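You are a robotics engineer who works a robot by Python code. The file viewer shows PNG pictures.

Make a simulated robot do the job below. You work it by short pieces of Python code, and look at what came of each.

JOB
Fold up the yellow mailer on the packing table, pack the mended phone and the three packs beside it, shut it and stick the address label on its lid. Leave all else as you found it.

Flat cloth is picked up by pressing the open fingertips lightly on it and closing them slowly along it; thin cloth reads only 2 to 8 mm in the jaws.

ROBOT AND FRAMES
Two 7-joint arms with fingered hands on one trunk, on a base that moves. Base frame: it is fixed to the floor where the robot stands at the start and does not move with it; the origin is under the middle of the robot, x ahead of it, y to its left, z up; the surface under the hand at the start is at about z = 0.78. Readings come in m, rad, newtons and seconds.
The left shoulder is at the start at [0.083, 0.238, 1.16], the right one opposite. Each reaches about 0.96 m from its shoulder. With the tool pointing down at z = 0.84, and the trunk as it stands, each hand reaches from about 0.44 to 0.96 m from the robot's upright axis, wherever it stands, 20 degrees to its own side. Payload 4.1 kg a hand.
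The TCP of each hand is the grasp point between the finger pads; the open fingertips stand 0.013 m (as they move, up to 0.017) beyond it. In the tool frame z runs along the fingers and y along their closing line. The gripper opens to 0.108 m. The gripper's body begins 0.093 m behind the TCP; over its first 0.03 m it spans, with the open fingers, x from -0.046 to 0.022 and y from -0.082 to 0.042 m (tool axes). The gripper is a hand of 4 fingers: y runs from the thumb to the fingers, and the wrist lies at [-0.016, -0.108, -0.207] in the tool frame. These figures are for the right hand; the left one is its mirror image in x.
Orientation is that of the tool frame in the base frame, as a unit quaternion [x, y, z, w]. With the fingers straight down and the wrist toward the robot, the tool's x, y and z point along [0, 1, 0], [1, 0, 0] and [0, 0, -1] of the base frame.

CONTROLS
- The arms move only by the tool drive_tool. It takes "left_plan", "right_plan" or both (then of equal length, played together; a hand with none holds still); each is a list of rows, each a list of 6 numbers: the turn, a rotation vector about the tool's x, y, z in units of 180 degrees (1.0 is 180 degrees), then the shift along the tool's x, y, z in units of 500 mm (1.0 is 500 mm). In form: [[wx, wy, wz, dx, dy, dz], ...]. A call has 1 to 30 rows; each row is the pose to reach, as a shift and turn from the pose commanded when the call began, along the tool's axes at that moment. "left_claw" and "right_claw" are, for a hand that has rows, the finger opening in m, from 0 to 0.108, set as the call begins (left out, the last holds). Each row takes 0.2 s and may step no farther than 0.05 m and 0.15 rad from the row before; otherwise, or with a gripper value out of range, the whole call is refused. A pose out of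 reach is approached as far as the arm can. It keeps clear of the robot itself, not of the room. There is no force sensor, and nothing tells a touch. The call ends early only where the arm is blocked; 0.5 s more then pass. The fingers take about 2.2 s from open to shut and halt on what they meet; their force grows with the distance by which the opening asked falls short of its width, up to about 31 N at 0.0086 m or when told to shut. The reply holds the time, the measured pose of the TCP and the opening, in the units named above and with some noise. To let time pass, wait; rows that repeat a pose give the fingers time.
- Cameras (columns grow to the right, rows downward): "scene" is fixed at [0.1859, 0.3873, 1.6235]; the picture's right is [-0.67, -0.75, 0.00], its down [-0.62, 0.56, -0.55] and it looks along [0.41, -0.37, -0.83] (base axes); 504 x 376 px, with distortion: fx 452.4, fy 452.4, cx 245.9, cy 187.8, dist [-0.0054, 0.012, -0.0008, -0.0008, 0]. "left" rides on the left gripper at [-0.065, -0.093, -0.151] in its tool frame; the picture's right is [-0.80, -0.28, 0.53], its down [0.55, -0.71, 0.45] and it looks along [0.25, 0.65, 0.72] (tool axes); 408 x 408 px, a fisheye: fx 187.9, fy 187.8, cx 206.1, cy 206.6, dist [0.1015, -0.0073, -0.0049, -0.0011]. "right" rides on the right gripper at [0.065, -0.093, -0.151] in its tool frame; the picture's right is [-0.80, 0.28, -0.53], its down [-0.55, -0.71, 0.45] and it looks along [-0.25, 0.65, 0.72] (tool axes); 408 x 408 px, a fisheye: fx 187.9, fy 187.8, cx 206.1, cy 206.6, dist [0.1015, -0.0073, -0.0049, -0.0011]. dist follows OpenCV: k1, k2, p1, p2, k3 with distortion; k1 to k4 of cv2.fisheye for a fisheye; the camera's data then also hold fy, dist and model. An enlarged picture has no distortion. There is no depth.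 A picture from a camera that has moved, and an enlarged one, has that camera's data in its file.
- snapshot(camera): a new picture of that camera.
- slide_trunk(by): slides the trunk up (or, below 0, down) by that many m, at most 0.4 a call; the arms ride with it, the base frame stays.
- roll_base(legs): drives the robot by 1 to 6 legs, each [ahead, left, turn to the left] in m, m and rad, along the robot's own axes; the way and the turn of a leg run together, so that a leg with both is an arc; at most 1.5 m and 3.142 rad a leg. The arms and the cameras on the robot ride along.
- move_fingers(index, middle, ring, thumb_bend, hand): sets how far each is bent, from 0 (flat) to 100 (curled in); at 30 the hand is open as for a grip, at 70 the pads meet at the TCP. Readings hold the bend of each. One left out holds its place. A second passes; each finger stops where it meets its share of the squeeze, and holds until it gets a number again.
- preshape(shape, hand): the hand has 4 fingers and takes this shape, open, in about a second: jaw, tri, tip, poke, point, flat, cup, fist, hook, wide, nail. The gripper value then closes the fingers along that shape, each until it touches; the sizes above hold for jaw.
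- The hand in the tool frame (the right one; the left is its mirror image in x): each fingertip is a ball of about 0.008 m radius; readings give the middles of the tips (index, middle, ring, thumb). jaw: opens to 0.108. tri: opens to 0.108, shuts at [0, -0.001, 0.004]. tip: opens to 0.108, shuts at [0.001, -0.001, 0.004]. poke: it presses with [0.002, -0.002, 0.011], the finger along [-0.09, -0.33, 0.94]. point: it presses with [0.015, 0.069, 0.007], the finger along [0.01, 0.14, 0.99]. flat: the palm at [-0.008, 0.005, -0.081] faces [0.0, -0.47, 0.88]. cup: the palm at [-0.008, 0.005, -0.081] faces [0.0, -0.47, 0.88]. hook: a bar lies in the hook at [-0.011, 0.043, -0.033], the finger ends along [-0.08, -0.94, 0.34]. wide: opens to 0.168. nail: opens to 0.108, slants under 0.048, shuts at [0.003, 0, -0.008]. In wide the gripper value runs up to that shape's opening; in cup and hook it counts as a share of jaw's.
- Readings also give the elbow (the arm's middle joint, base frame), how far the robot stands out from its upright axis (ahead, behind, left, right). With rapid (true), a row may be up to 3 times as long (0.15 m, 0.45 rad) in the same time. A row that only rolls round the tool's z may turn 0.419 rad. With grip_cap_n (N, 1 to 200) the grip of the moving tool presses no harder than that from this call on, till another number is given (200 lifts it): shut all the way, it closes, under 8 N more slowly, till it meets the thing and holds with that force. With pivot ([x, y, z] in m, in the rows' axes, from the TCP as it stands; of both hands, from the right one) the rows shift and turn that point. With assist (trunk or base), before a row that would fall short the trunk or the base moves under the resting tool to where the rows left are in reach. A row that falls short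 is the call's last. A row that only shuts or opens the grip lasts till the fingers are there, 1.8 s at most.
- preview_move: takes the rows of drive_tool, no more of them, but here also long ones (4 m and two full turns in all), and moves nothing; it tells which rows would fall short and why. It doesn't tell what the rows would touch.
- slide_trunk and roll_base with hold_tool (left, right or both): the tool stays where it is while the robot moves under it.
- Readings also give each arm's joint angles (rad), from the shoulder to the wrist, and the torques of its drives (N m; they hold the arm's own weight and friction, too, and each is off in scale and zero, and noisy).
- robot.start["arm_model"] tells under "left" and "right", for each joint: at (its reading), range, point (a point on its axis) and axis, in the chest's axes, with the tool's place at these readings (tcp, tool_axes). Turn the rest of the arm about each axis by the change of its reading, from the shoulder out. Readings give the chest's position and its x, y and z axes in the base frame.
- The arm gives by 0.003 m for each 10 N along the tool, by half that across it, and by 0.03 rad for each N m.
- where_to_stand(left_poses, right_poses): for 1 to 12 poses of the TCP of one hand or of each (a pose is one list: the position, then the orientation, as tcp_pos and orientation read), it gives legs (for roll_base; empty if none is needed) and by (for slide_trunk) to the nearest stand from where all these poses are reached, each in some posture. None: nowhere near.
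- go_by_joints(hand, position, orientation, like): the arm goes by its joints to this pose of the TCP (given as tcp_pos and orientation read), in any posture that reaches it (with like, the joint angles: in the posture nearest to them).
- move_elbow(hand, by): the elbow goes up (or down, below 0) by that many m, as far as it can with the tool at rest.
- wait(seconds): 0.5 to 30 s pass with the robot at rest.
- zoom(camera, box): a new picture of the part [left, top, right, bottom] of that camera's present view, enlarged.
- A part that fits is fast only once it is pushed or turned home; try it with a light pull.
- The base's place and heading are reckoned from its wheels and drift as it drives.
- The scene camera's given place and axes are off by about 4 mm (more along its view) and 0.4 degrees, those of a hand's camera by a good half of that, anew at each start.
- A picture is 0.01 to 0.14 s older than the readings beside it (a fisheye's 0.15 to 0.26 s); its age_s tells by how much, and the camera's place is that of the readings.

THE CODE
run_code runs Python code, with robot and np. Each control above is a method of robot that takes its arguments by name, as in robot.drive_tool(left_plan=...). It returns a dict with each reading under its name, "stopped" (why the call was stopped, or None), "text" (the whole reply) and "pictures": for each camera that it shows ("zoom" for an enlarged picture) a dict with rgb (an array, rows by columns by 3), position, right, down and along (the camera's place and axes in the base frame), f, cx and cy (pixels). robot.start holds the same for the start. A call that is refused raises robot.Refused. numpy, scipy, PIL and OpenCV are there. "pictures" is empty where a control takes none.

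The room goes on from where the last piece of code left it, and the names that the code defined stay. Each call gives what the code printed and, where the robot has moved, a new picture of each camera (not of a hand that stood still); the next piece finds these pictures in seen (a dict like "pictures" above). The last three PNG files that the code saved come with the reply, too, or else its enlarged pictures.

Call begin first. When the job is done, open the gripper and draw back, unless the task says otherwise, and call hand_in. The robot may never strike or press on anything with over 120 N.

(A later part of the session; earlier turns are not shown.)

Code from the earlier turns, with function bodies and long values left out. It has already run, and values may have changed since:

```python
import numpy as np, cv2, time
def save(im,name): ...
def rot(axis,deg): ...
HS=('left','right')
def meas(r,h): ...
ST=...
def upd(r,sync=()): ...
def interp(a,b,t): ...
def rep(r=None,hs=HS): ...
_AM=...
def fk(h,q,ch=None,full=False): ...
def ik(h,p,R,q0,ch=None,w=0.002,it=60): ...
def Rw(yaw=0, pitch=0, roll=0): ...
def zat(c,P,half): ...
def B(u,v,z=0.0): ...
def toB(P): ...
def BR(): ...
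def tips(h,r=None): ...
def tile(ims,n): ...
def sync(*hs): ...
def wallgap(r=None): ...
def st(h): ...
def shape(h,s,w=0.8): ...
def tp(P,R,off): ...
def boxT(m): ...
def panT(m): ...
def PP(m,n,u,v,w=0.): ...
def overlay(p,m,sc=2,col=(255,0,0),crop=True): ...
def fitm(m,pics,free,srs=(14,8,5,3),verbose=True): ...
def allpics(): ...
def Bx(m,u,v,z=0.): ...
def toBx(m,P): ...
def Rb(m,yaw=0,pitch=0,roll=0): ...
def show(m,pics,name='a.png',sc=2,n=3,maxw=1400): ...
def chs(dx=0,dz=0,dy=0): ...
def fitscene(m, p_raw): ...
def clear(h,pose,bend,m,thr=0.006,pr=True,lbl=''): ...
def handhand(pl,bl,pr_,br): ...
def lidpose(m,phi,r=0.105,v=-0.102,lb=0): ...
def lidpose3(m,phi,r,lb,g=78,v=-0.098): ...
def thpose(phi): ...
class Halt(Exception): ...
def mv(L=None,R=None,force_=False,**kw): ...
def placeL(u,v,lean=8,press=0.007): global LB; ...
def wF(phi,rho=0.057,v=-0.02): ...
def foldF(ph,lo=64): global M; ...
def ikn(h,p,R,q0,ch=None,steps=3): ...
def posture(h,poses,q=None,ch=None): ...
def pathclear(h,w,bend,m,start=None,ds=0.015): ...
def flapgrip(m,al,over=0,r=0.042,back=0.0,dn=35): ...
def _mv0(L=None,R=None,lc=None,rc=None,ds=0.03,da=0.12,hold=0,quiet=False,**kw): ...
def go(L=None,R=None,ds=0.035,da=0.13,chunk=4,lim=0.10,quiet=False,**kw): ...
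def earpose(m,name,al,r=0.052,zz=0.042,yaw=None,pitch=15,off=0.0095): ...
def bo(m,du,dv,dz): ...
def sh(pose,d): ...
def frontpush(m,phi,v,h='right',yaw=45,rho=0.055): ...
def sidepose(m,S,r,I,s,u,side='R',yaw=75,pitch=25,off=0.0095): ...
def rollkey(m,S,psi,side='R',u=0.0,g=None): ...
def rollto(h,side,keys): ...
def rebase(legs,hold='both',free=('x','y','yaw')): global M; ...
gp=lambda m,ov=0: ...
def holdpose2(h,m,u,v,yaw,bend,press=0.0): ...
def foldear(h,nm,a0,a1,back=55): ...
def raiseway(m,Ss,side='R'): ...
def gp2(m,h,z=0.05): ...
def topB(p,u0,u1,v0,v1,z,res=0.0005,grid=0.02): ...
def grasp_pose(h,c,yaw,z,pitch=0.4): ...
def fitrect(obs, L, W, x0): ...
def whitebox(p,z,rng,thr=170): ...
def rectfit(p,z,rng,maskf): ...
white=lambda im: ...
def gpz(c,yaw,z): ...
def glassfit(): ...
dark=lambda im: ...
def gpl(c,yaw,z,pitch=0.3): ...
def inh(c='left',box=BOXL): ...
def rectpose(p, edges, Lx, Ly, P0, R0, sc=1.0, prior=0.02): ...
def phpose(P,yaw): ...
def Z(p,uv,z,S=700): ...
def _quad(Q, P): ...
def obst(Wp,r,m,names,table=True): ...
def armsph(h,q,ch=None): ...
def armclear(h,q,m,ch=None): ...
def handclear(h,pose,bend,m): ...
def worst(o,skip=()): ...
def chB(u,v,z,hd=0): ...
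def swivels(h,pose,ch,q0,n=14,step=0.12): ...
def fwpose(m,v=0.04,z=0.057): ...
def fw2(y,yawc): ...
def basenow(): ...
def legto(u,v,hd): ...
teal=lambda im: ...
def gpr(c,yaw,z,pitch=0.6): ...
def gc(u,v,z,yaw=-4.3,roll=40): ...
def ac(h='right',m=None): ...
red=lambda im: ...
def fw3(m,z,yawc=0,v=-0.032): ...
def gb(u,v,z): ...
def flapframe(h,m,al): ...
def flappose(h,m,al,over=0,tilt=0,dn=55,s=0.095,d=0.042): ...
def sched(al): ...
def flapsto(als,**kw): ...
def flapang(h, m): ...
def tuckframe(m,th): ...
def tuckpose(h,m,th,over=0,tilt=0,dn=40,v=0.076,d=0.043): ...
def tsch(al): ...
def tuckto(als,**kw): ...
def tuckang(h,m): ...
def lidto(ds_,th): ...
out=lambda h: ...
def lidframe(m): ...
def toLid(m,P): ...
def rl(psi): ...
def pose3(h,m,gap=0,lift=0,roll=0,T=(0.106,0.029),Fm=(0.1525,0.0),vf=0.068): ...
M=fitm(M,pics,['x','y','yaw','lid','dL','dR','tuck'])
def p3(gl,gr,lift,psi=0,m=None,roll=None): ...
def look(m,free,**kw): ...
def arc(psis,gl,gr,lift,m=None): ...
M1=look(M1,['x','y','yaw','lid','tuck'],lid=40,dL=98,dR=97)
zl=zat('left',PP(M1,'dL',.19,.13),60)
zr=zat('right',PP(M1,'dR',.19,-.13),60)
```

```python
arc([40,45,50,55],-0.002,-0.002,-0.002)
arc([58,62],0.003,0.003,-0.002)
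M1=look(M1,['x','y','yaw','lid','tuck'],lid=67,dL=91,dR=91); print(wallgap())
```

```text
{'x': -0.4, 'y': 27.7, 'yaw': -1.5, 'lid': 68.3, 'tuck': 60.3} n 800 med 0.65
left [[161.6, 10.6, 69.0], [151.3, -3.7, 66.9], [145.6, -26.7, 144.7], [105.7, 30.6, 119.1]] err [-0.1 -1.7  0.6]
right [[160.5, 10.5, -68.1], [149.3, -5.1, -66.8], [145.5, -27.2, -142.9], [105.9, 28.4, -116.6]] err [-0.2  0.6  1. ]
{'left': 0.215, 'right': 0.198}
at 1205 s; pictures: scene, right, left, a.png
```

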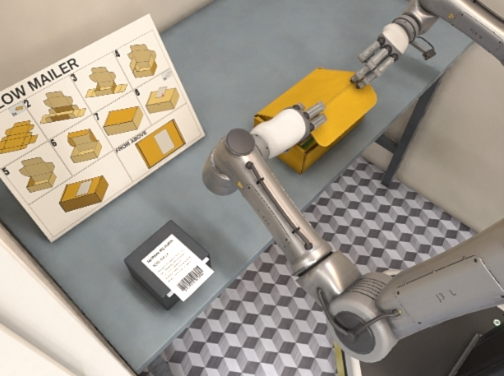

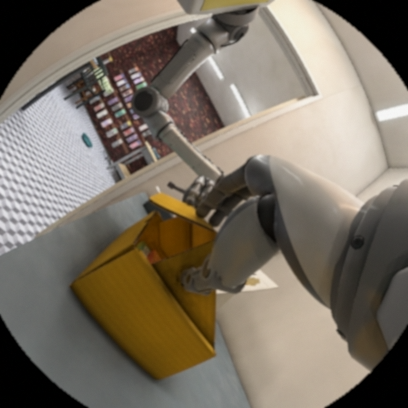

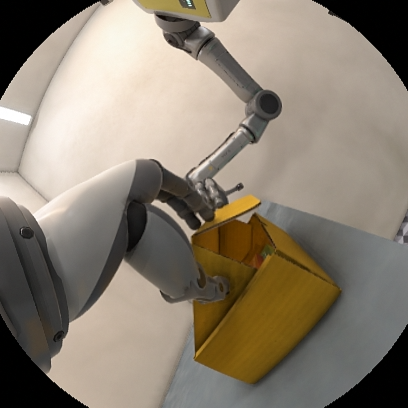

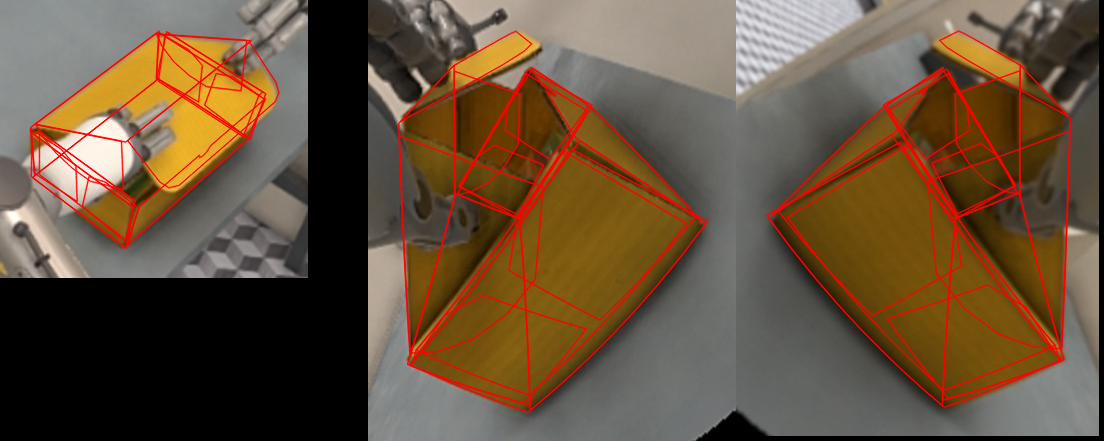

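```python
arc([58,54],0.008,0.008,0.002)
M2=look(M1,['x','y','yaw','lid','tuck'],lid=62)
arc([48,42],0.010,0.010,0.006)
M2=look(M2,['x','y','yaw','lid','tuck'],lid=M2['lid']-5)
```

```text
{'x': -0.1, 'y': 28.9, 'yaw': -1.7, 'lid': 60.0, 'tuck': 62.9} n 794 med 0.78
left [[166.3, 13.5, 70.5], [155.8, -0.7, 70.0], [152.9, -22.0, 147.6], [110.3, 32.7, 120.8]] err [-1.2 -3.6  0. ]
right [[164.4, 10.2, -73.1], [153.8, -5.9, -72.5], [152.2, -25.9, -149.2], [110.0, 27.5, -123.3]] err [0.8 1.4 2.6]
{'x': -0.3, 'y': 27.7, 'yaw': -1.7, 'lid': 51.1, 'tuck': 63.2} n 845 med 0.7
left [[171.0, 5.0, 73.7], [160.4, -9.2, 74.2], [160.2, -26.8, 152.8], [116.8, 26.8, 125.0]] err [-2.  -2.8  1.1]
right [[168.0, 2.8, -74.7], [157.3, -13.2, -75.1], [157.8, -30.1, -152.6], [115.2, 22.5, -125.8]] err [ 0.3 -0.3  1.6]
at 1207 s; pictures: scene, right, left, a.png
```

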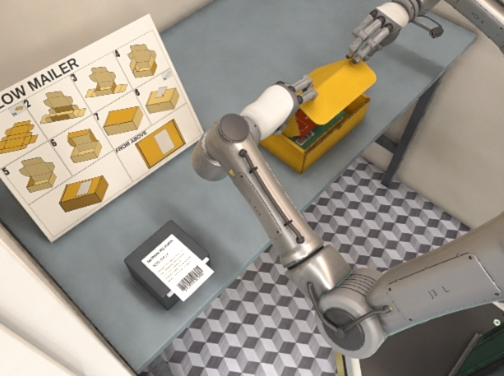

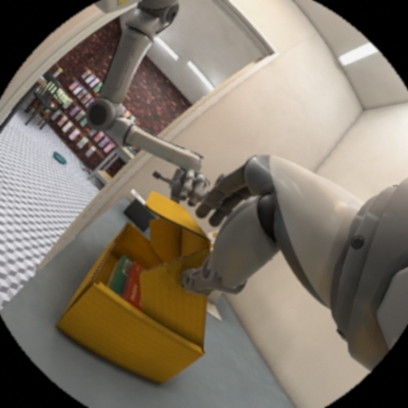

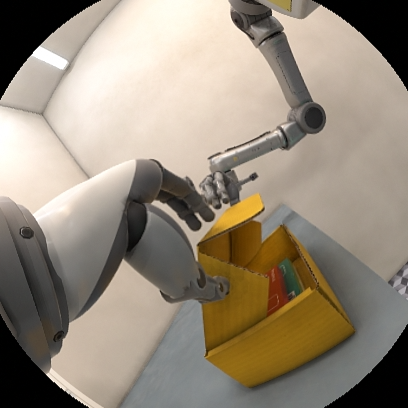

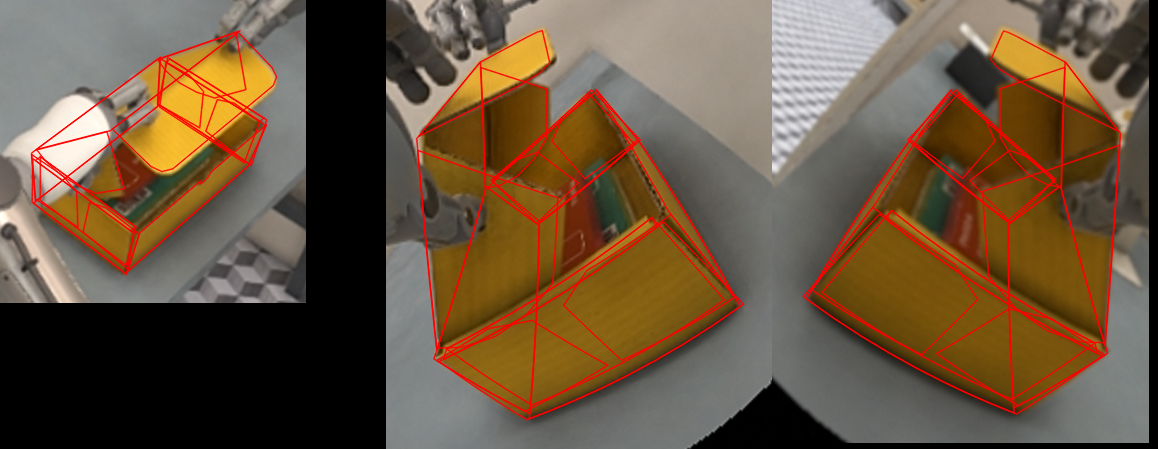

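```python
M=M2; Mc=dict(M,z=0,pitch=0,roll=0)
src='''
def poseA(m,back=0.0,up=0.0,lean=14,v=0.028,z=0.04):
    Rk,tk=panT(m)['K']; P=Rk@np.array([0.073+z,v,-0.0095])+tk
    R=rot(BR()[:,1],lean)@Rb(m,-97.5,0)
    p,R=tp(P,R,[-0.002,0,0.0035]); return (p+BR()[:,0]*back+np.array([0,0,up]),R)
def pose4(m,lid,th,d=0.043,v=-0.012,du=0.0,dz=0.0,yaw=0,dp=0):
    mm=dict(m,lid=lid); O,ev,ed,en=tuckframe(mm,th); P=O+ed*d+en*0.0095+ev*v
    R=Rb(m,yaw,lid+m['K']-90-45+dp); p,R=tp(P,R,[-0.0043,-0.0384,0.003])
    return (p+BR()[:,0]*du+np.array([0,0,dz]),R)
'''
open('h18.py','w').write(src); exec(src)
bA=[36,36,95,36]; bB=[48,48,95,48]
PA=poseA(Mc); print('A',clear('left',PA,bA,Mc,thr=0.012,pr=False),handclear('left',PA,bA,None))
seq=[(51,63),(51,85),(51,103),(62,103),(72,103),(78,103)]
for l,t in seq:
    p=pose4(Mc,l,t); print(l,t,toB(p[0]).round(3),handhand(PA,bA,p,bB),clear('right',p,bB,dict(Mc,lid=l,tuck=t),thr=0.008,pr=False))
for dx,dz in ((0,0),(0.04,-0.04),(0.06,-0.02),(0.06,-0.05)):
    ch=chs(dx=dx,dz=dz); print(dx,dz)
    W=[poseA(Mc,0.02,0.15),poseA(Mc,0.015,0),PA]; print('  L',posture('left',[interp(ST.cmd['left'],W[0],t) for t in np.linspace(0.1,1,8)]+W,ch=ch))
    W=[pose4(Mc,51,63,dz=0.05)]+[pose4(Mc,l,t) for l,t in seq]; print('  R',posture('right',[interp(ST.cmd['right'],W[0],t) for t in np.linspace(0.1,1,8)]+W,ch=ch))
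```

```text
A {'K:iP': -3, 'K:iM': -10, 'K:iT': -8, 'K:mP': 10, 'K:mM': 6, 'K:mT': 5, 'lid:iP': -4, 'lid:iM': -5, 'lid:iT': 8, 'lid:mP': 10, 'lid:mM': 9} {'board': (67, 'fore'), 'strut': (125, 'fore'), 'back': (319, 'fore'), 'rwall': (593, 'mP'), 'lwall': (470, 'fore'), 'disp': (303, 'cam'), 'table': (28, 'tT')}
51 63 [-0.024  0.021  0.181] ('palm', 'iM', 75) {'tuck:tT': -1}
51 85 [-0.019  0.021  0.164] ('palm', 'iM', 62) {'lid:iT': 1, 'lid:mT': 1, 'tuck:tT': -1}
51 103 [-0.011  0.02   0.153] ('palm', 'iM', 50) {'lid:iT': -1, 'lid:mT': -1, 'lid:rM': 0, 'lid:rT': 0, 'tuck:rM': 0, 'tuck:rT': 0, 'tuck:tT': -1}
62 103 [-0.024  0.021  0.134] ('iP', 'iM', 61) {'lid:iT': -1, 'lid:mT': -1, 'lid:rM': 0, 'lid:rT': 0, 'tuck:rM': 0, 'tuck:rT': 0, 'tuck:tT': -1}
72 103 [-0.032  0.021  0.115] ('iP', 'mT', 69) {'lid:iT': -1, 'lid:mT': -1, 'lid:rM': 0, 'lid:rT': 0, 'tuck:rM': 0, 'tuck:rT': 0, 'tuck:tT': -1}
78 103 [-0.035  0.021  0.103] ('iP', 'mT', 71) {'F:tT': 4, 'lid:iT': -1, 'lid:mT': -1, 'lid:rM': 0, 'lid:rT': 0, 'tuck:rM': 0, 'tuck:rT': 0, 'tuck:tT': -1}
0 0
  L {'err': 0.0266, 'mg': 0.18, 'j': 4, 'q4max': 1.66, 'q4min': 0.21, 'wr': 0.66, 'gap': 0.2, 'qend': [1.18, 0.04, -0.74, 0.21, 1.61, -1.41, -1.49]}
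  R {'err': 0.0002, 'mg': 0.09, 'j': 6, 'q4max': 2.2, 'q4min': 1.79, 'wr': 0.35, 'gap': 0.19, 'qend': [0.18, 0.16, -0.95, 1.79, -0.74, -1.22, 1.16]}
0.04 -0.04
  L {'err': 0.0001, 'mg': 0.45, 'j': 6, 'q4max': 1.88, 'q4min': 0.91, 'wr': 0.62, 'gap': 0.18, 'qend': [0.95, 0.32, -0.82, 1.03, 1.6, -1.4, -1.02]}
  R {'err': 0.0002, 'mg': 0.03, 'j': 6, 'q4max': 2.37, 'q4min': 1.96, 'wr': 0.31, 'gap': 0.13, 'qend': [0.09, 0.12, -0.95, 1.96, -0.79, -1.3, 1.02]}
0.06 -0.02
  L {'err': 0.0001, 'mg': 0.45, 'j': 6, 'q4max': 1.91, 'q4min': 1.0, 'wr': 0.6, 'gap': 0.18, 'qend': [0.87, 0.32, -0.78, 1.11, 1.52, -1.4, -1.0]}
  R {'err': 0.0002, 'mg': 0.03, 'j': 6, 'q4max': 2.39, 'q4min': 1.94, 'wr': 0.29, 'gap': 0.23, 'qend': [0.05, 0.15, -1.0, 1.94, -0.83, -1.28, 1.09]}
0.06 -0.05
  L {'err': 0.0, 'mg': 0.46, 'j': 6, 'q4max': 1.97, 'q4min': 1.1, 'wr': 0.6, 'gap': 0.18, 'qend': [0.91, 0.37, -0.82, 1.2, 1.59, -1.39, -0.93]}
  R {'err': 0.0073, 'mg': 0.03, 'j': 2, 'q4max': 2.44, 'q4min': 2.01, 'wr': 0.29, 'gap': 0.22, 'qend': [0.05, 0.11, -0.97, 2.01, -0.82, -1.32, 0.98]}
at 1207 s; pictures: none, as the robot has not moved
```

```python
def poseA(m,back=0.0,up=0.0,lean=14,v=0.025,z=0.045):
    Rk,tk=panT(m)['K']; P=Rk@np.array([0.073+z,v,-0.0095])+tk
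    R=rot(boxT(m)[0][:,1],lean)@Rb(m,-82.5,0)
    p,R=tp(P,R,[-0.002,0,0.0035]); return (p+BR()[:,0]*back+np.array([0,0,up]),R)
for ln in (10,14): print('A',ln,clear('left',poseA(Mc,lean=ln),bA,Mc,thr=0.012,pr=False))
def best(h,poses,ch,q0):
    S=swivels(h,poses[0],ch,q0,n=5,step=0.25); out=[]
    for q in S:
        Q=[q]; ok=True
        for p in poses[1:]:
            q,e=ik(h,p[0],p[1],q,ch); Q.append(q); ok&=e<1e-3
        if not ok: continue
        Q=np.array(Q); rg=_AM[h]['rg']; mg=np.minimum(Q-rg[:,0],rg[:,1]-Q); mg[:,1]-=0.25; mg[:,3]=np.minimum(mg[:,3],Q[:,3]-0.4)
        el=np.array([toB(fk(h,q,ch,True)[2][3])[1] for q in Q]); gap=((0.685-el) if h=='left' else (el+0.605)).min()-0.08
        out.append((round(min(mg.min(),gap*3),2),np.round(Q[0],2).tolist(),round(gap,2)))
    return max(out) if out else (-1,None,None)
t0=time.time(); res=[]
WA=[poseA(Mc,0.02,0.1),poseA(Mc,-0.005)]
qa=np.array([0.9,0.3,-0.7,1.1,1.5,-1.4,-1.0]); qb=np.array([0.4,0.4,-0.8,2.0,0,-1.6,1.0])
for hd in (0,-10,-20):
  for cu in (-0.6,-0.56):
    for cv in (0.04,0.10,0.16):
      for cz in (0.5,0.56):
        ch=chB(cu,cv,cz,hd); a=best('left',WA,ch,qa)
        if a[0]<0.1: continue
        for yaw in (0,18):
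            WB=[pose4(Mc,51,63,dz=0.03,yaw=yaw,dp=5),pose4(Mc,51,103,yaw=yaw,dp=5),pose4(Mc,76,103,yaw=yaw,dp=-5)]
            b=best('right',WB,ch,qb); res.append((min(a[0],b[0]),hd,cu,cv,cz,yaw,a,b))
res.sort(key=lambda t:-t[0])
for r_ in res[:12]: print([float(x) for x in r_[:6]],r_[6][1],float(r_[6][2]),r_[7][1],float(r_[7][2]))
print(time.time()-t0)
```

```text
A 10 {'K:iP': 5, 'K:iM': 0, 'K:iT': 0, 'K:tM': -1, 'K:tT': 0, 'lid:iP': 5, 'lid:iM': 0, 'lid:iT': 8, 'lid:tM': -1, 'lid:tT': 4}
A 14 {'K:iP': 7, 'K:iM': 1, 'K:iT': 0, 'K:tM': 1, 'K:tT': 0, 'lid:iP': 7, 'lid:iM': 3, 'lid:iT': 9, 'lid:tM': 2, 'lid:tT': 5}
[0.59, -20.0, -0.6, 0.16, 0.56, 0.0] [0.99, 0.61, -0.94, 1.14, 1.67, -1.09, -0.57] 0.23 [1.21, 0.51, -1.57, 1.92, 0.44, -1.26, 1.59] 0.23
[0.59, -20.0, -0.6, 0.16, 0.56, 18.0] [0.99, 0.61, -0.94, 1.14, 1.67, -1.09, -0.57] 0.23 [1.25, 0.57, -1.61, 1.92, 0.48, -0.98, 1.36] 0.21
[0.56, -20.0, -0.6, 0.1, 0.5, 18.0] [0.89, 0.72, -0.71, 1.34, 1.58, -1.28, -0.5] 0.23 [1.35, 0.47, -1.53, 1.95, 0.59, -1.13, 1.38] 0.19
[0.53, -20.0, -0.6, 0.1, 0.56, 18.0] [0.92, 0.72, -0.9, 1.24, 1.69, -1.11, -0.61] 0.24 [1.29, 0.44, -1.63, 1.87, 0.48, -1.04, 1.44] 0.2
[0.53, -20.0, -0.6, 0.16, 0.5, 18.0] [0.96, 0.61, -0.75, 1.25, 1.54, -1.25, -0.46] 0.22 [0.95, 0.45, -1.09, 1.98, 0.53, -1.35, 0.92] 0.24
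[0.52, -20.0, -0.6, 0.16, 0.5, 0.0] [0.96, 0.61, -0.75, 1.25, 1.54, -1.25, -0.46] 0.22 [1.14, 0.5, -1.33, 1.99, 0.5, -1.43, 1.42] 0.23
[0.52, -20.0, -0.56, 0.1, 0.56, 18.0] [0.7, 0.63, -0.58, 1.44, 1.4, -1.3, -0.49] 0.23 [1.25, 0.47, -1.63, 2.0, 0.42, -1.14, 1.47] 0.19
[0.51, -10.0, -0.6, 0.04, 0.5, 18.0] [1.07, 0.63, -0.93, 1.17, 1.76, -1.24, -0.66] 0.26 [1.04, 0.43, -1.23, 2.0, 0.46, -1.45, 1.22] 0.18
[0.5, -20.0, -0.6, 0.1, 0.5, 0.0] [0.89, 0.72, -0.71, 1.34, 1.58, -1.28, -0.5] 0.23 [1.31, 0.41, -1.49, 1.94, 0.56, -1.4, 1.61] 0.21
[0.49, -10.0, -0.56, 0.04, 0.56, 18.0] [1.2, 0.73, -1.43, 1.27, 2.09, -0.87, -0.74] 0.25 [0.82, 0.36, -1.22, 2.02, 0.26, -1.49, 1.14] 0.19
[0.49, -20.0, -0.56, 0.1, 0.56, 0.0] [0.7, 0.63, -0.58, 1.44, 1.4, -1.3, -0.49] 0.23 [1.21, 0.4, -1.59, 1.99, 0.41, -1.42, 1.69] 0.21
[0.49, -20.0, -0.56, 0.16, 0.56, 0.0] [1.18, 0.76, -1.42, 1.35, 1.97, -0.75, -0.51] 0.2 [0.91, 0.46, -1.3, 2.02, 0.3, -1.48, 1.34] 0.24
10.132719278335571
at 1207 s; pictures: none, as the robot has not moved
```

```python
mv(L=sh(ST.cmd['left'],BR()@np.array([0,0.06,0.025])),R=sh(ST.cmd['right'],BR()@np.array([0,-0.06,0.025])),ds=0.02,quiet=True)
pics=allpics(); M=fitm(M,pics,['x','y','yaw','lid','tuck']); Mc=dict(M,z=0,pitch=0,roll=0)
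NL=(B(0.04,0.25,0.19),Rw(-55,10,-5)); NR=(B(-0.03,-0.18,0.19),Rw(25,12,10))
print(pathclear('left',[NL],bB,Mc),pathclear('right',[NR],bB,Mc))
go(L=NL,R=NR,chunk=3,lim=0.12)
ch=chB(-0.59,0.10,0.535,-18)
for h in HS: print(posture(h,[ST.cmd[h]],ch=ch))
```

```text
{'x': -1.1, 'y': 27.6, 'yaw': -1.5, 'lid': 51.5, 'tuck': 62.1} n 941 med 0.72
(99, None) (40, 'lid:iT')
left p [ 0.6407 -0.0038  0.9706] err_mm [-0.4 -2.4  0.6] ang 0.5 open 0.0601 q [ 0.4   0.63 -0.22  1.9   1.17 -1.32 -0.35] elb [0.25 0.19 1.04]
right p [ 0.6077 -0.4338  0.97  ] err_mm [-0.4  2.   0. ] ang 0.3 open 0.0594 q [ 0.13  0.37 -0.13  2.24  0.62 -1.4   0.11] elb [ 0.22 -0.63  0.96]
wallgap {'left': 0.127, 'right': 0.184}
{'err': 0.0, 'mg': 0.44, 'j': 4, 'q4max': 2.07, 'q4min': 2.07, 'wr': 0.64, 'gap': 0.11, 'qend': [0.13, 0.61, 0.09, 2.07, 1.05, -1.38, -0.26]}
{'err': 0.0, 'mg': 0.59, 'j': 4, 'q4max': 1.93, 'q4min': 1.93, 'wr': 0.59, 'gap': 0.22, 'qend': [0.41, 0.32, -0.3, 1.93, 0.78, -1.33, -0.05]}
at 1213 s; pictures: scene, right, left
```

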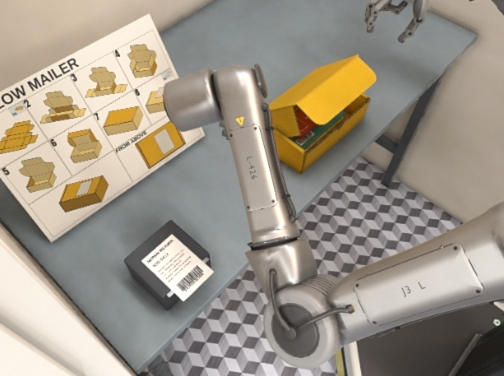

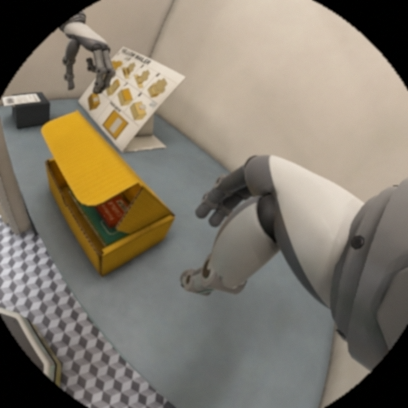

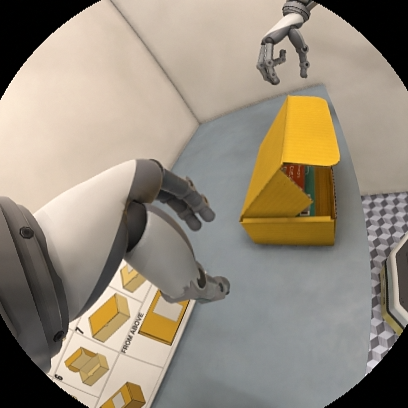

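```python
upd(robot.move_elbow(hand='left',by=-0.04))
NL=(B(0.07,0.19,0.2),Rw(-65,8,-5)); print(pathclear('left',[NL],bB,Mc)); go(L=NL,chunk=3,lim=0.12)
print(posture('left',[ST.cmd['left']],ch=ch))
r=upd(robot.roll_base(legs=[legto(-0.59,0.10,-18)],hold_tool='both')); print(r['stopped'],basenow()); sync('left','right'); rep(); print(wallgap())
pics=allpics(); M=fitm(M,pics[1:],['x','y','yaw']); fitscene(M,robot.snapshot(camera='scene')['pictures']['scene']); Mc=dict(M,z=0,pitch=0,roll=0)
zl=zat('left',Bx(M,0,0.1,0.08),75); zr=zat('right',Bx(M,0,-0.1,0.08),75)
save(tile([overlay(z,M,1.7,crop=False) for z in (zl,zr)],2),'a.png')
```

```text
(99, None)
left p [ 0.6744 -0.0617  0.9794] err_mm [-1.7 -3.1 -0.6] ang 0.6 open 0.0601 q [ 0.55  0.35 -0.11  1.74  1.06 -1.59 -0.53] elb [0.32 0.1  1.03]
wallgap {'left': 0.231, 'right': 0.184}
{'err': 0.0, 'mg': 0.47, 'j': 6, 'q4max': 1.92, 'q4min': 1.92, 'wr': 0.67, 'gap': 0.18, 'qend': [0.33, 0.51, 0.04, 1.92, 1.06, -1.53, -0.38]}
None [ -0.5906   0.1008 -18.1353]
left p [ 0.6782 -0.0666  0.9803] err_mm [0. 0. 0.] ang 0.0 open 0.0601 q [ 0.34  0.46  0.08  1.95  1.02 -1.59 -0.39] elb [0.34 0.14 1.  ]
right p [ 0.6085 -0.4391  0.9701] err_mm [0. 0. 0.] ang 0.0 open 0.0594 q [ 0.4   0.31 -0.28  1.96  0.77 -1.36 -0.05] elb [ 0.2  -0.59  0.99]
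{'left': 0.194, 'right': 0.231}
{'x': 0.5, 'y': 26.8, 'yaw': -2.1} n 577 med 0.5
{'x': -0.9, 'y': 31.6, 'yaw': -1.6} n 216 med 0.42
[-0.0011 -0.0024  0.0068 -0.0025 -0.0137 -0.0048]
at 1219 s; pictures: scene, right, left, a.png
```

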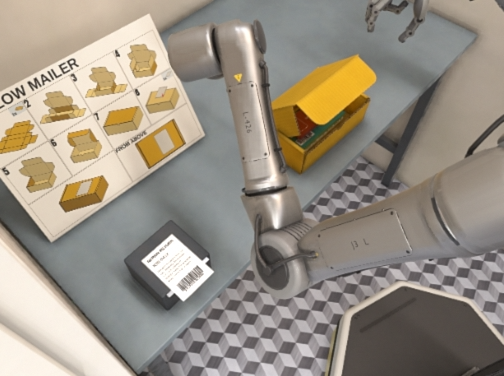

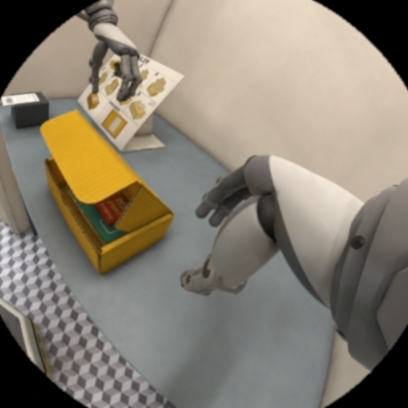

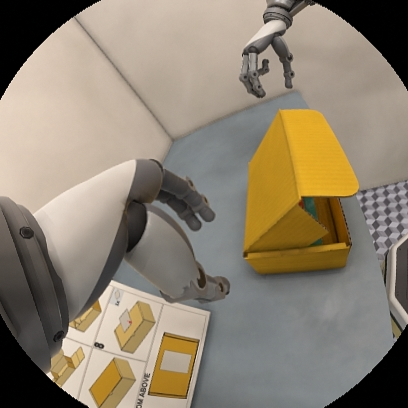

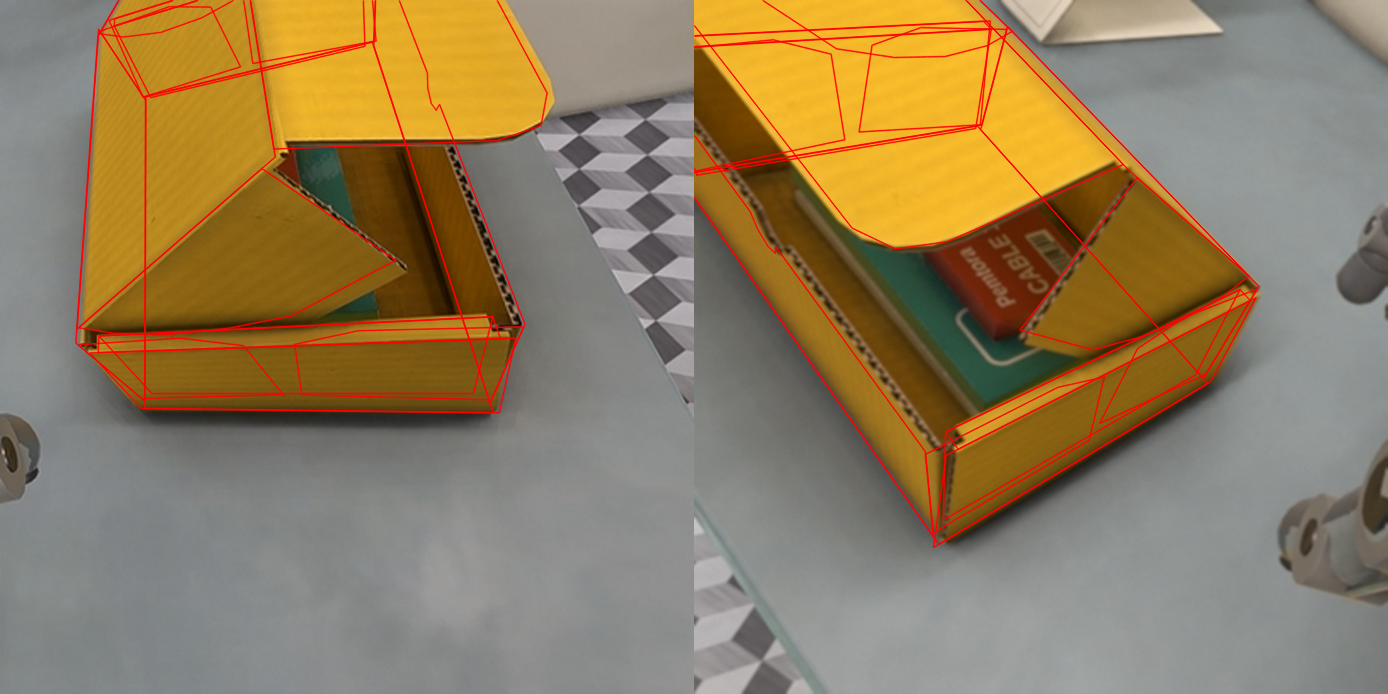

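```python
M=fitm(dict(M,dL=87,dR=88),[zl,zr],['x','y','yaw','F','K','lid','tuck'],srs=(12,8,5)); Mc=dict(M,z=0,pitch=0,roll=0)
shape('right','jaw')
WA=[poseA(Mc,0.015,0.15),poseA(Mc,0.012,0.0)]
print(pathclear('left',WA,bA,Mc),posture('left',[interp(ST.cmd['left'],WA[0],t) for t in (0.3,0.6,1)]+WA))
go(L=WA,lc=0.09,chunk=3,ds=0.025); print(ac('left'),handclear('left',ST.cmd['left'],bA,None))
mv(L=poseA(Mc,-0.001,0.0),ds=0.004,quiet=True,hold=1); st('left')
lid0=M['lid']; th0=M['tuck']
WB=[sh(pose4(Mc,lid0,th0,dz=0.04,yaw=10,dp=3),BR()@np.array([0,-0.1,0])),pose4(Mc,lid0,th0,dz=0.025,yaw=10,dp=3)]
bJ=[48,48,48,48]
print(pathclear('right',WB,bJ,Mc),handhand(ST.cmd['left'],bA,WB[1],bJ))
go(R=WB,rc=0.0597,chunk=3); st('right'); print(ST.last['right_fingertips'])
M1=look(M,['x','y','yaw','lid','tuck'])
```

```text
{'x': 1.4, 'y': 27.4, 'yaw': -1.8, 'F': 86.4, 'K': 84.8, 'lid': 49.2, 'tuck': 62.2} n 342 med 0.47
(10, 'K:iT') {'err': 0.0, 'mg': 0.45, 'j': 6, 'q4max': 1.82, 'q4min': 1.12, 'wr': 0.69, 'gap': 0.19, 'qend': [0.72, 0.42, -0.47, 1.12, 1.26, -1.33, -0.73]}
left p [ 0.7214 -0.1922  0.8268] err_mm [ 0.1  3.1 -1.9] ang 0.3 open 0.0909 q [ 0.68  0.32 -0.26  1.13  1.08 -1.45 -0.78] elb [0.44 0.03 1.05]
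wallgap {'left': 0.307, 'right': 0.229}
(64, 'box', 'fore') {'board': (85, 'fore'), 'strut': (137, 'fore'), 'back': (334, 'fore'), 'rwall': (590, 'iM'), 'lwall': (470, 'fore'), 'disp': (310, 'fore'), 'table': (33, 'mT')}
left tcpB [90.  51.3 47.3] err [-0.4  1.4 -1.4] ang 0.2 tips [[85.7, -1.7, 44.0], [102.0, -0.7, 39.5], [130.0, 61.0, 99.3], [90.4, 104.6, 45.0]] bend [37.0, 37.0, 95.0, 36.0] op 0.0909
(23, 'tuck:tT') ('cam', 'iM', 72)
right p [ 0.5963 -0.2289  0.9895] err_mm [1.7 0.2 1. ] ang 0.2 open 0.0601 q [ 0.77  0.2  -1.02  1.92  0.26 -1.58  0.92] elb [ 0.32 -0.53  1.05]
wallgap {'left': 0.308, 'right': 0.275}
right tcpB [-24.1  27.2 209.5] err [1.7 0.  1. ] ang 0.2 tips [[12.6, 40.2, 206.2], [15.1, 23.4, 207.1], [17.0, 5.4, 210.8], [-60.5, 17.6, 205.4]] bend [48.0, 48.0, 48.0, 48.0] op 0.0601
[[0.0076, 0.038, 0.0045], [-0.0094, 0.0381, 0.0037], [-0.0275, 0.0375, 0.0], [-0.0042, -0.0376, 0.0029]]
{'x': 1.3, 'y': 30.0, 'yaw': -1.8, 'lid': 49.6, 'tuck': 64.3} n 581 med 0.43
left [[-27.6, 20.5, -28.9], [-42.9, 10.9, -26.5], [-18.5, -49.6, 36.1], [-28.7, 17.7, 78.5]] err [ 0.4  2.4 -0.8]
right [[139.7, -39.9, 10.6], [138.2, -42.7, -6.1], [139.1, -47.1, -24.0], [189.7, 12.4, -14.3]] err [1.7 0.  1. ]
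at 1230 s; pictures: scene, right, left, a.png
```

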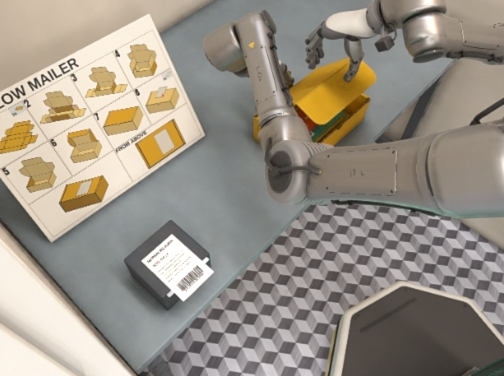

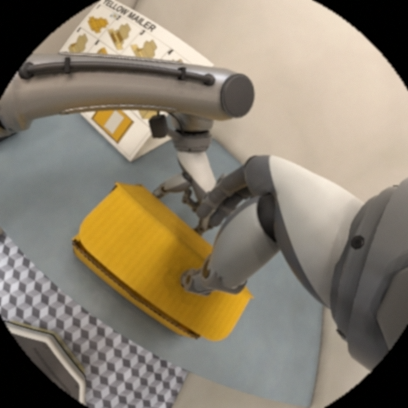

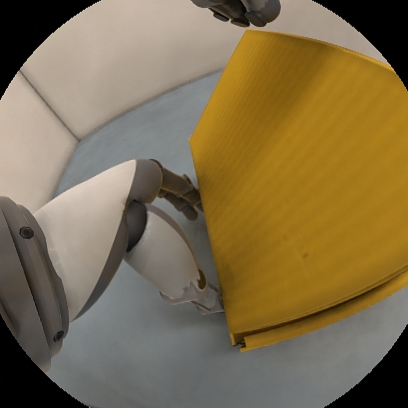

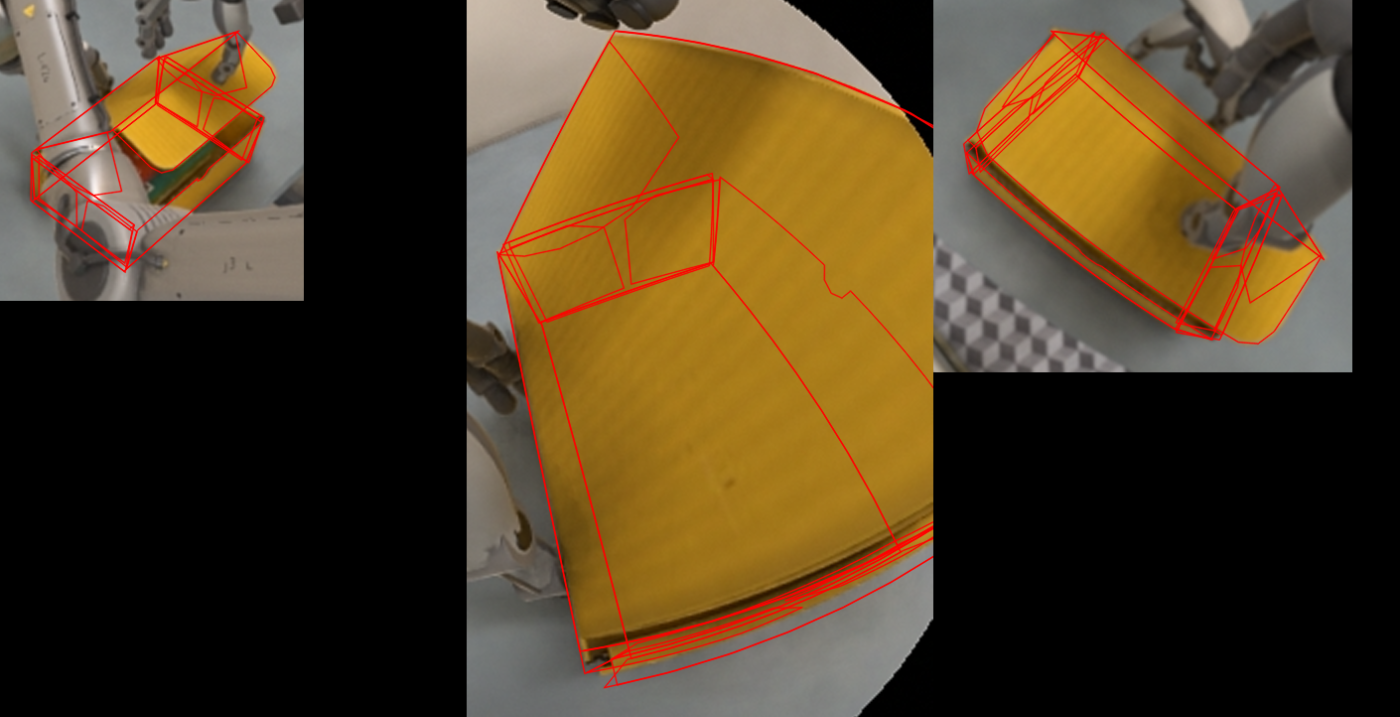

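```python
M=M1; Mc=dict(M,z=0,pitch=0,roll=0); lid0=M['lid']
def p4(l,t,du=0,dz=0): return pose4(M,l,t,du=du,dz=dz,yaw=10,dp=np.interp(l,[50,76],[3,-5]))
mv(R=[p4(lid0,63,0,0.003),p4(lid0,70),p4(lid0,78,0.001),p4(lid0,86,0.003),p4(lid0,94,0.006)],ds=0.006,quiet=True,hold=1)
M1=look(M,['x','y','yaw','lid','tuck'],tuck=88)
```

```text
{'x': 1.8, 'y': 26.5, 'yaw': -1.8, 'lid': 50.2, 'tuck': 94.2} n 557 med 0.46
left [[-27.1, 21.2, -22.5], [-42.3, 11.5, -19.9], [-16.4, -53.7, 37.7], [-26.4, 19.0, 76.8]] err [ 0.2  2.  -0.5]
right [[99.0, -15.4, 16.4], [97.4, -18.1, -0.3], [98.3, -22.5, -18.3], [151.0, 39.0, -8.3]] err [-1.3 -0.3  2.1]
at 1233 s; pictures: scene, right, left, a.png
```

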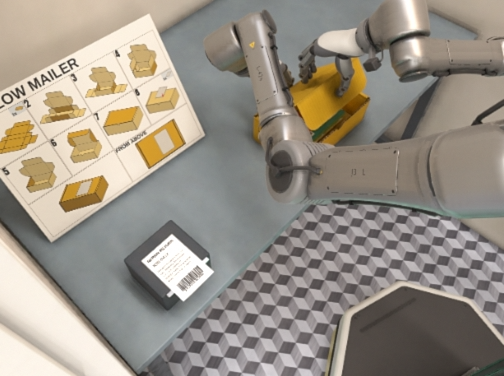

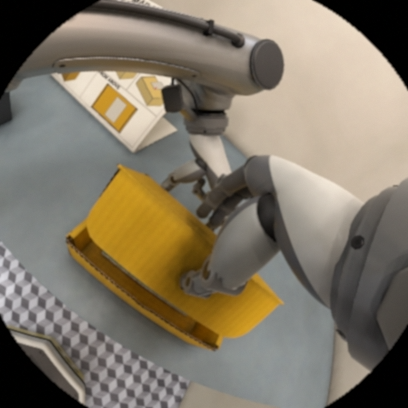

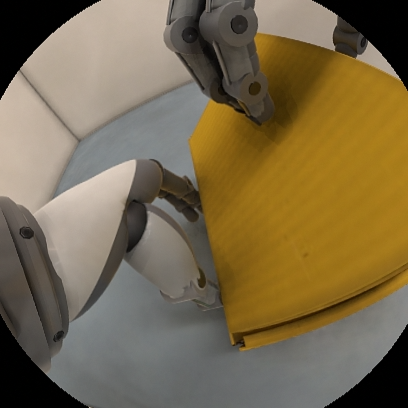

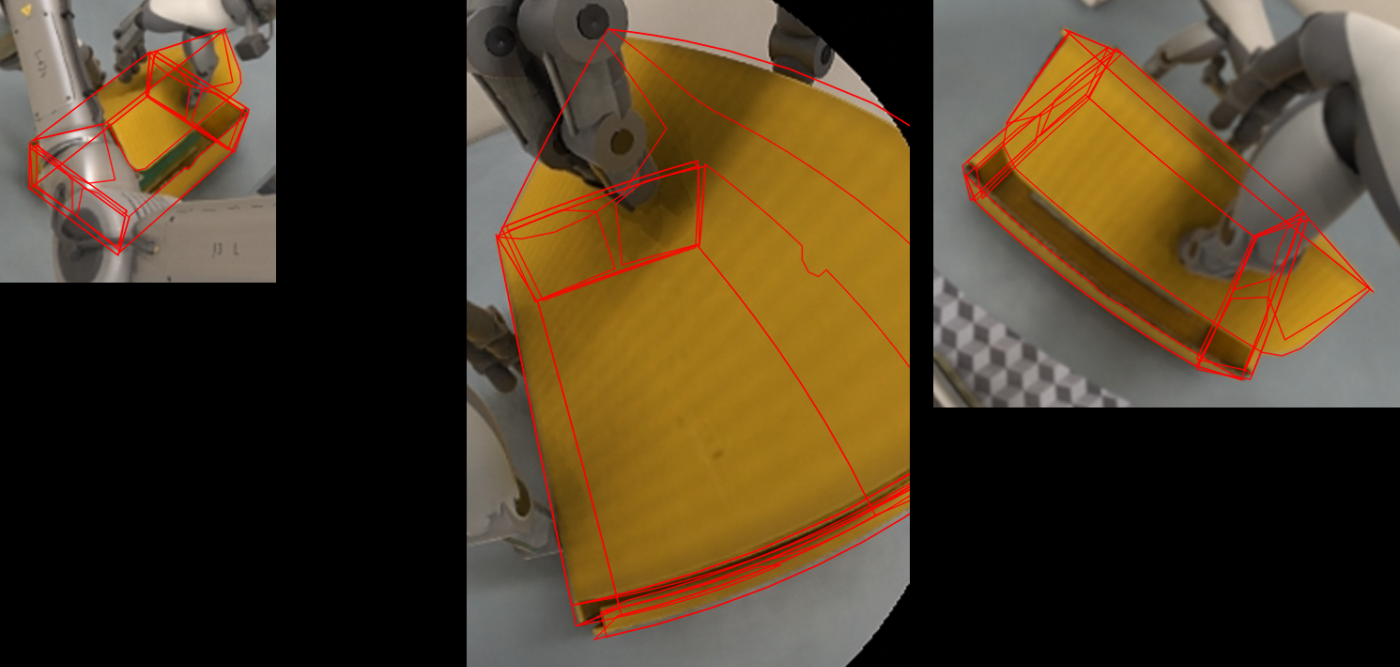

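```python
mv(R=[p4(lid0,100,0.007),p4(55,101,0.007),p4(60,101,0.007),p4(63,101,0.007)],ds=0.005,quiet=True,hold=1)
M1=look(M1,['x','y','yaw','lid','tuck'],tuck=101,lid=61)
print('tip',toBx(M1,PP(M1,'tuck',.364,0)).round(4),'wall top',toBx(M1,PP(M1,'F',-.149,0.05)).round(4),'hinge',toBx(M1,PP(M1,'lid',.15,0)).round(4))
zr=zat('right',PP(M1,'F',-.149,0.07),55); zs=zat('scene',PP(M1,'F',-.149,0.02),45)
save(tile([overlay(zr,M1,1.7,crop=False),cv2.resize(zr['rgb'],(694,694))],2),'b.png')
```

```text
{'x': 3.2, 'y': 27.5, 'yaw': -1.8, 'lid': 62.9, 'tuck': 110.5} n 510 med 0.68
left [[-20.8, 27.2, -23.4], [-37.7, 20.9, -21.9], [-25.3, -48.2, 38.0], [-21.3, 26.8, 75.6]] err [ 0.3  2.  -0.4]
right [[89.5, -9.7, 14.7], [87.4, -12.0, -2.1], [87.8, -15.9, -20.1], [142.8, 38.5, -10.1]] err [-1.1 -0.8  1.8]
tip [-0.056  -0.0001  0.0869] wall top [-0.0776  0.05    0.0778] hinge [ 0.0801 -0.      0.0784]
at 1236 s; pictures: scene, right, a.png, b.png
```

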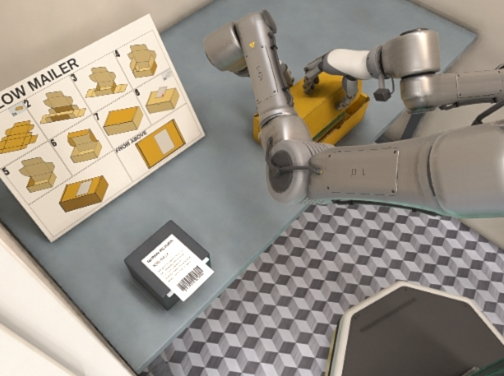

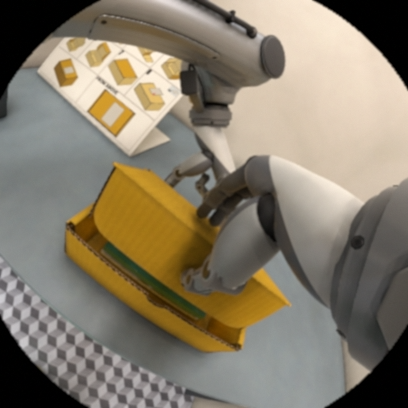

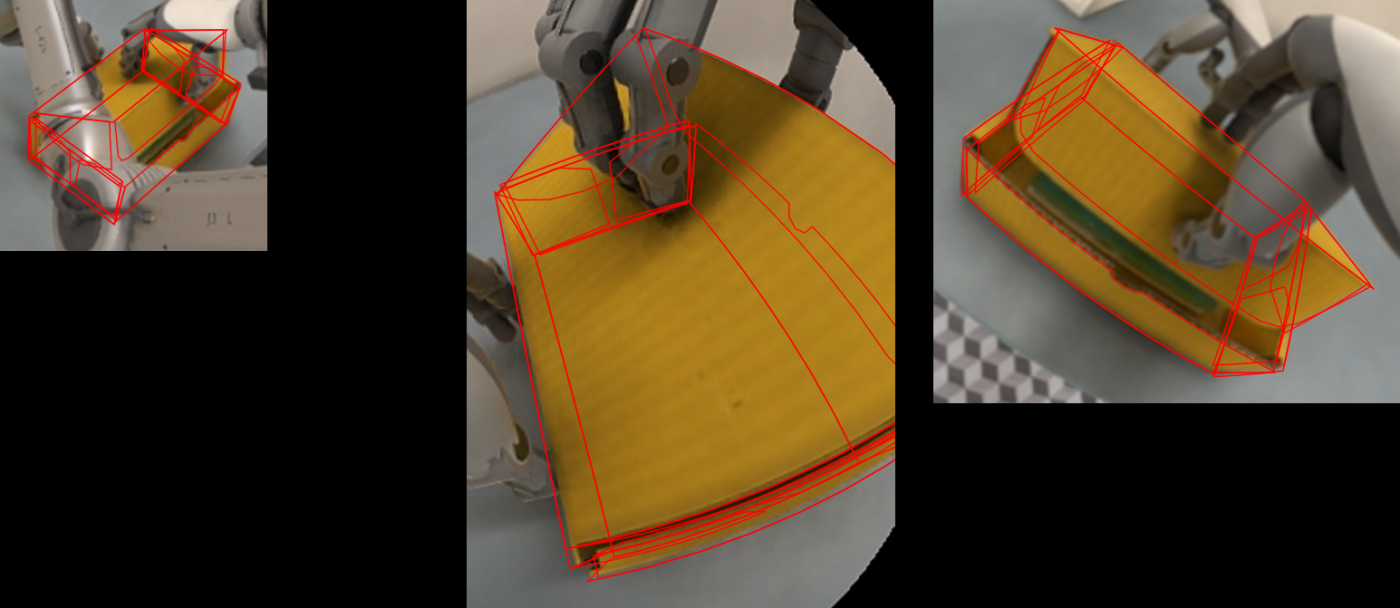

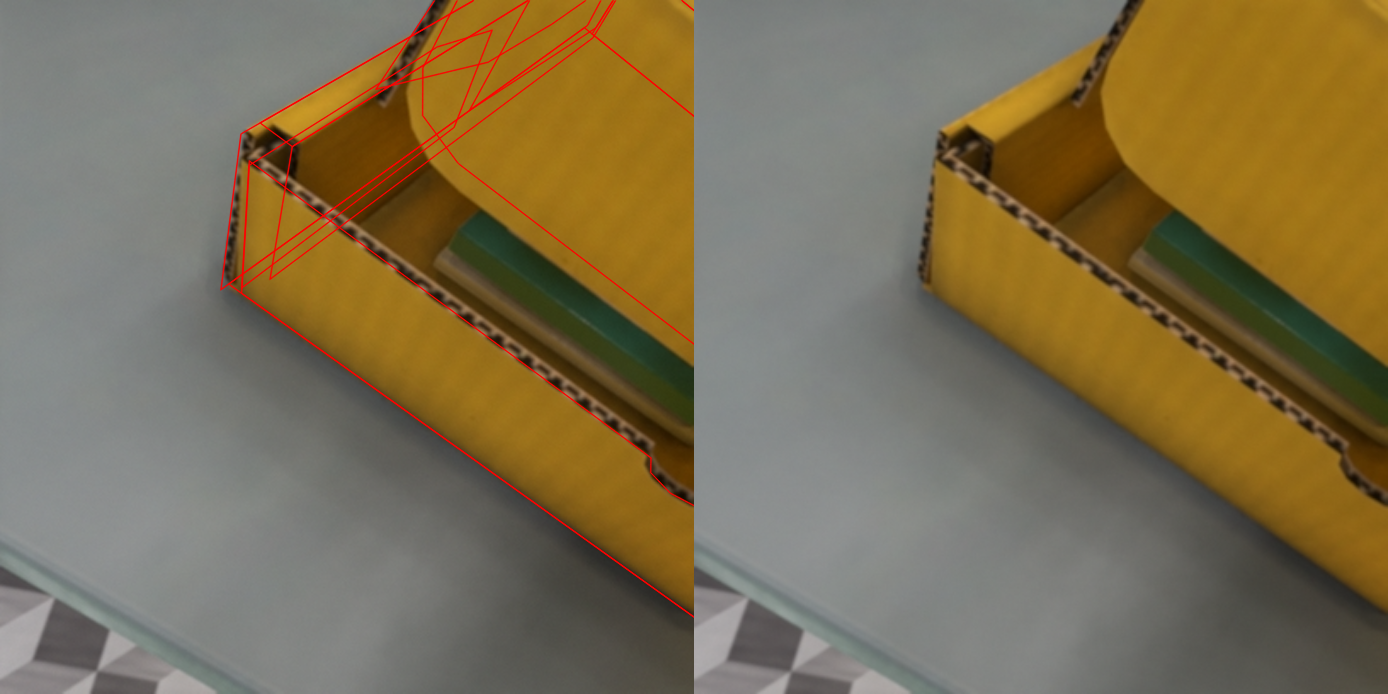

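```python
mv(R=[p4(67,101,0.006),p4(71,101,0.005),p4(76,101,0.004)],ds=0.005,quiet=True,hold=1)
M1=look(M1,['x','y','yaw','lid'],tuck=102,lid=75)
zr=zat('right',PP(M1,'F',-.149,0.03),85)
save(tile([overlay(zr,M1,1.7,crop=False),cv2.resize(zr['rgb'],(694,694))],2),'b.png'); rep(None,['right'])
```

```text
{'x': 1.8, 'y': 26.8, 'yaw': -1.6, 'lid': 76.1} n 490 med 0.39
left [[-16.3, 33.0, -25.9], [-33.9, 30.2, -23.3], [-38.7, -38.0, 36.9], [-17.9, 30.6, 75.8]] err [ 0.4  0.3 -2.2]
right [[88.0, -7.8, 18.5], [84.6, -9.0, 0.3], [84.5, -12.4, -17.8], [144.1, 40.4, -6.6]] err [-0.2  1.6  3.2]
right p [ 0.5872 -0.2257  0.8844] err_mm [-0.4  1.6  3.2] ang 0.4 open 0.0617 q [ 0.49  0.26 -1.19  1.77 -0.32 -1.07  1.09] elb [ 0.22 -0.55  0.98]
at 1238 s; pictures: scene, right, a.png, b.png
```

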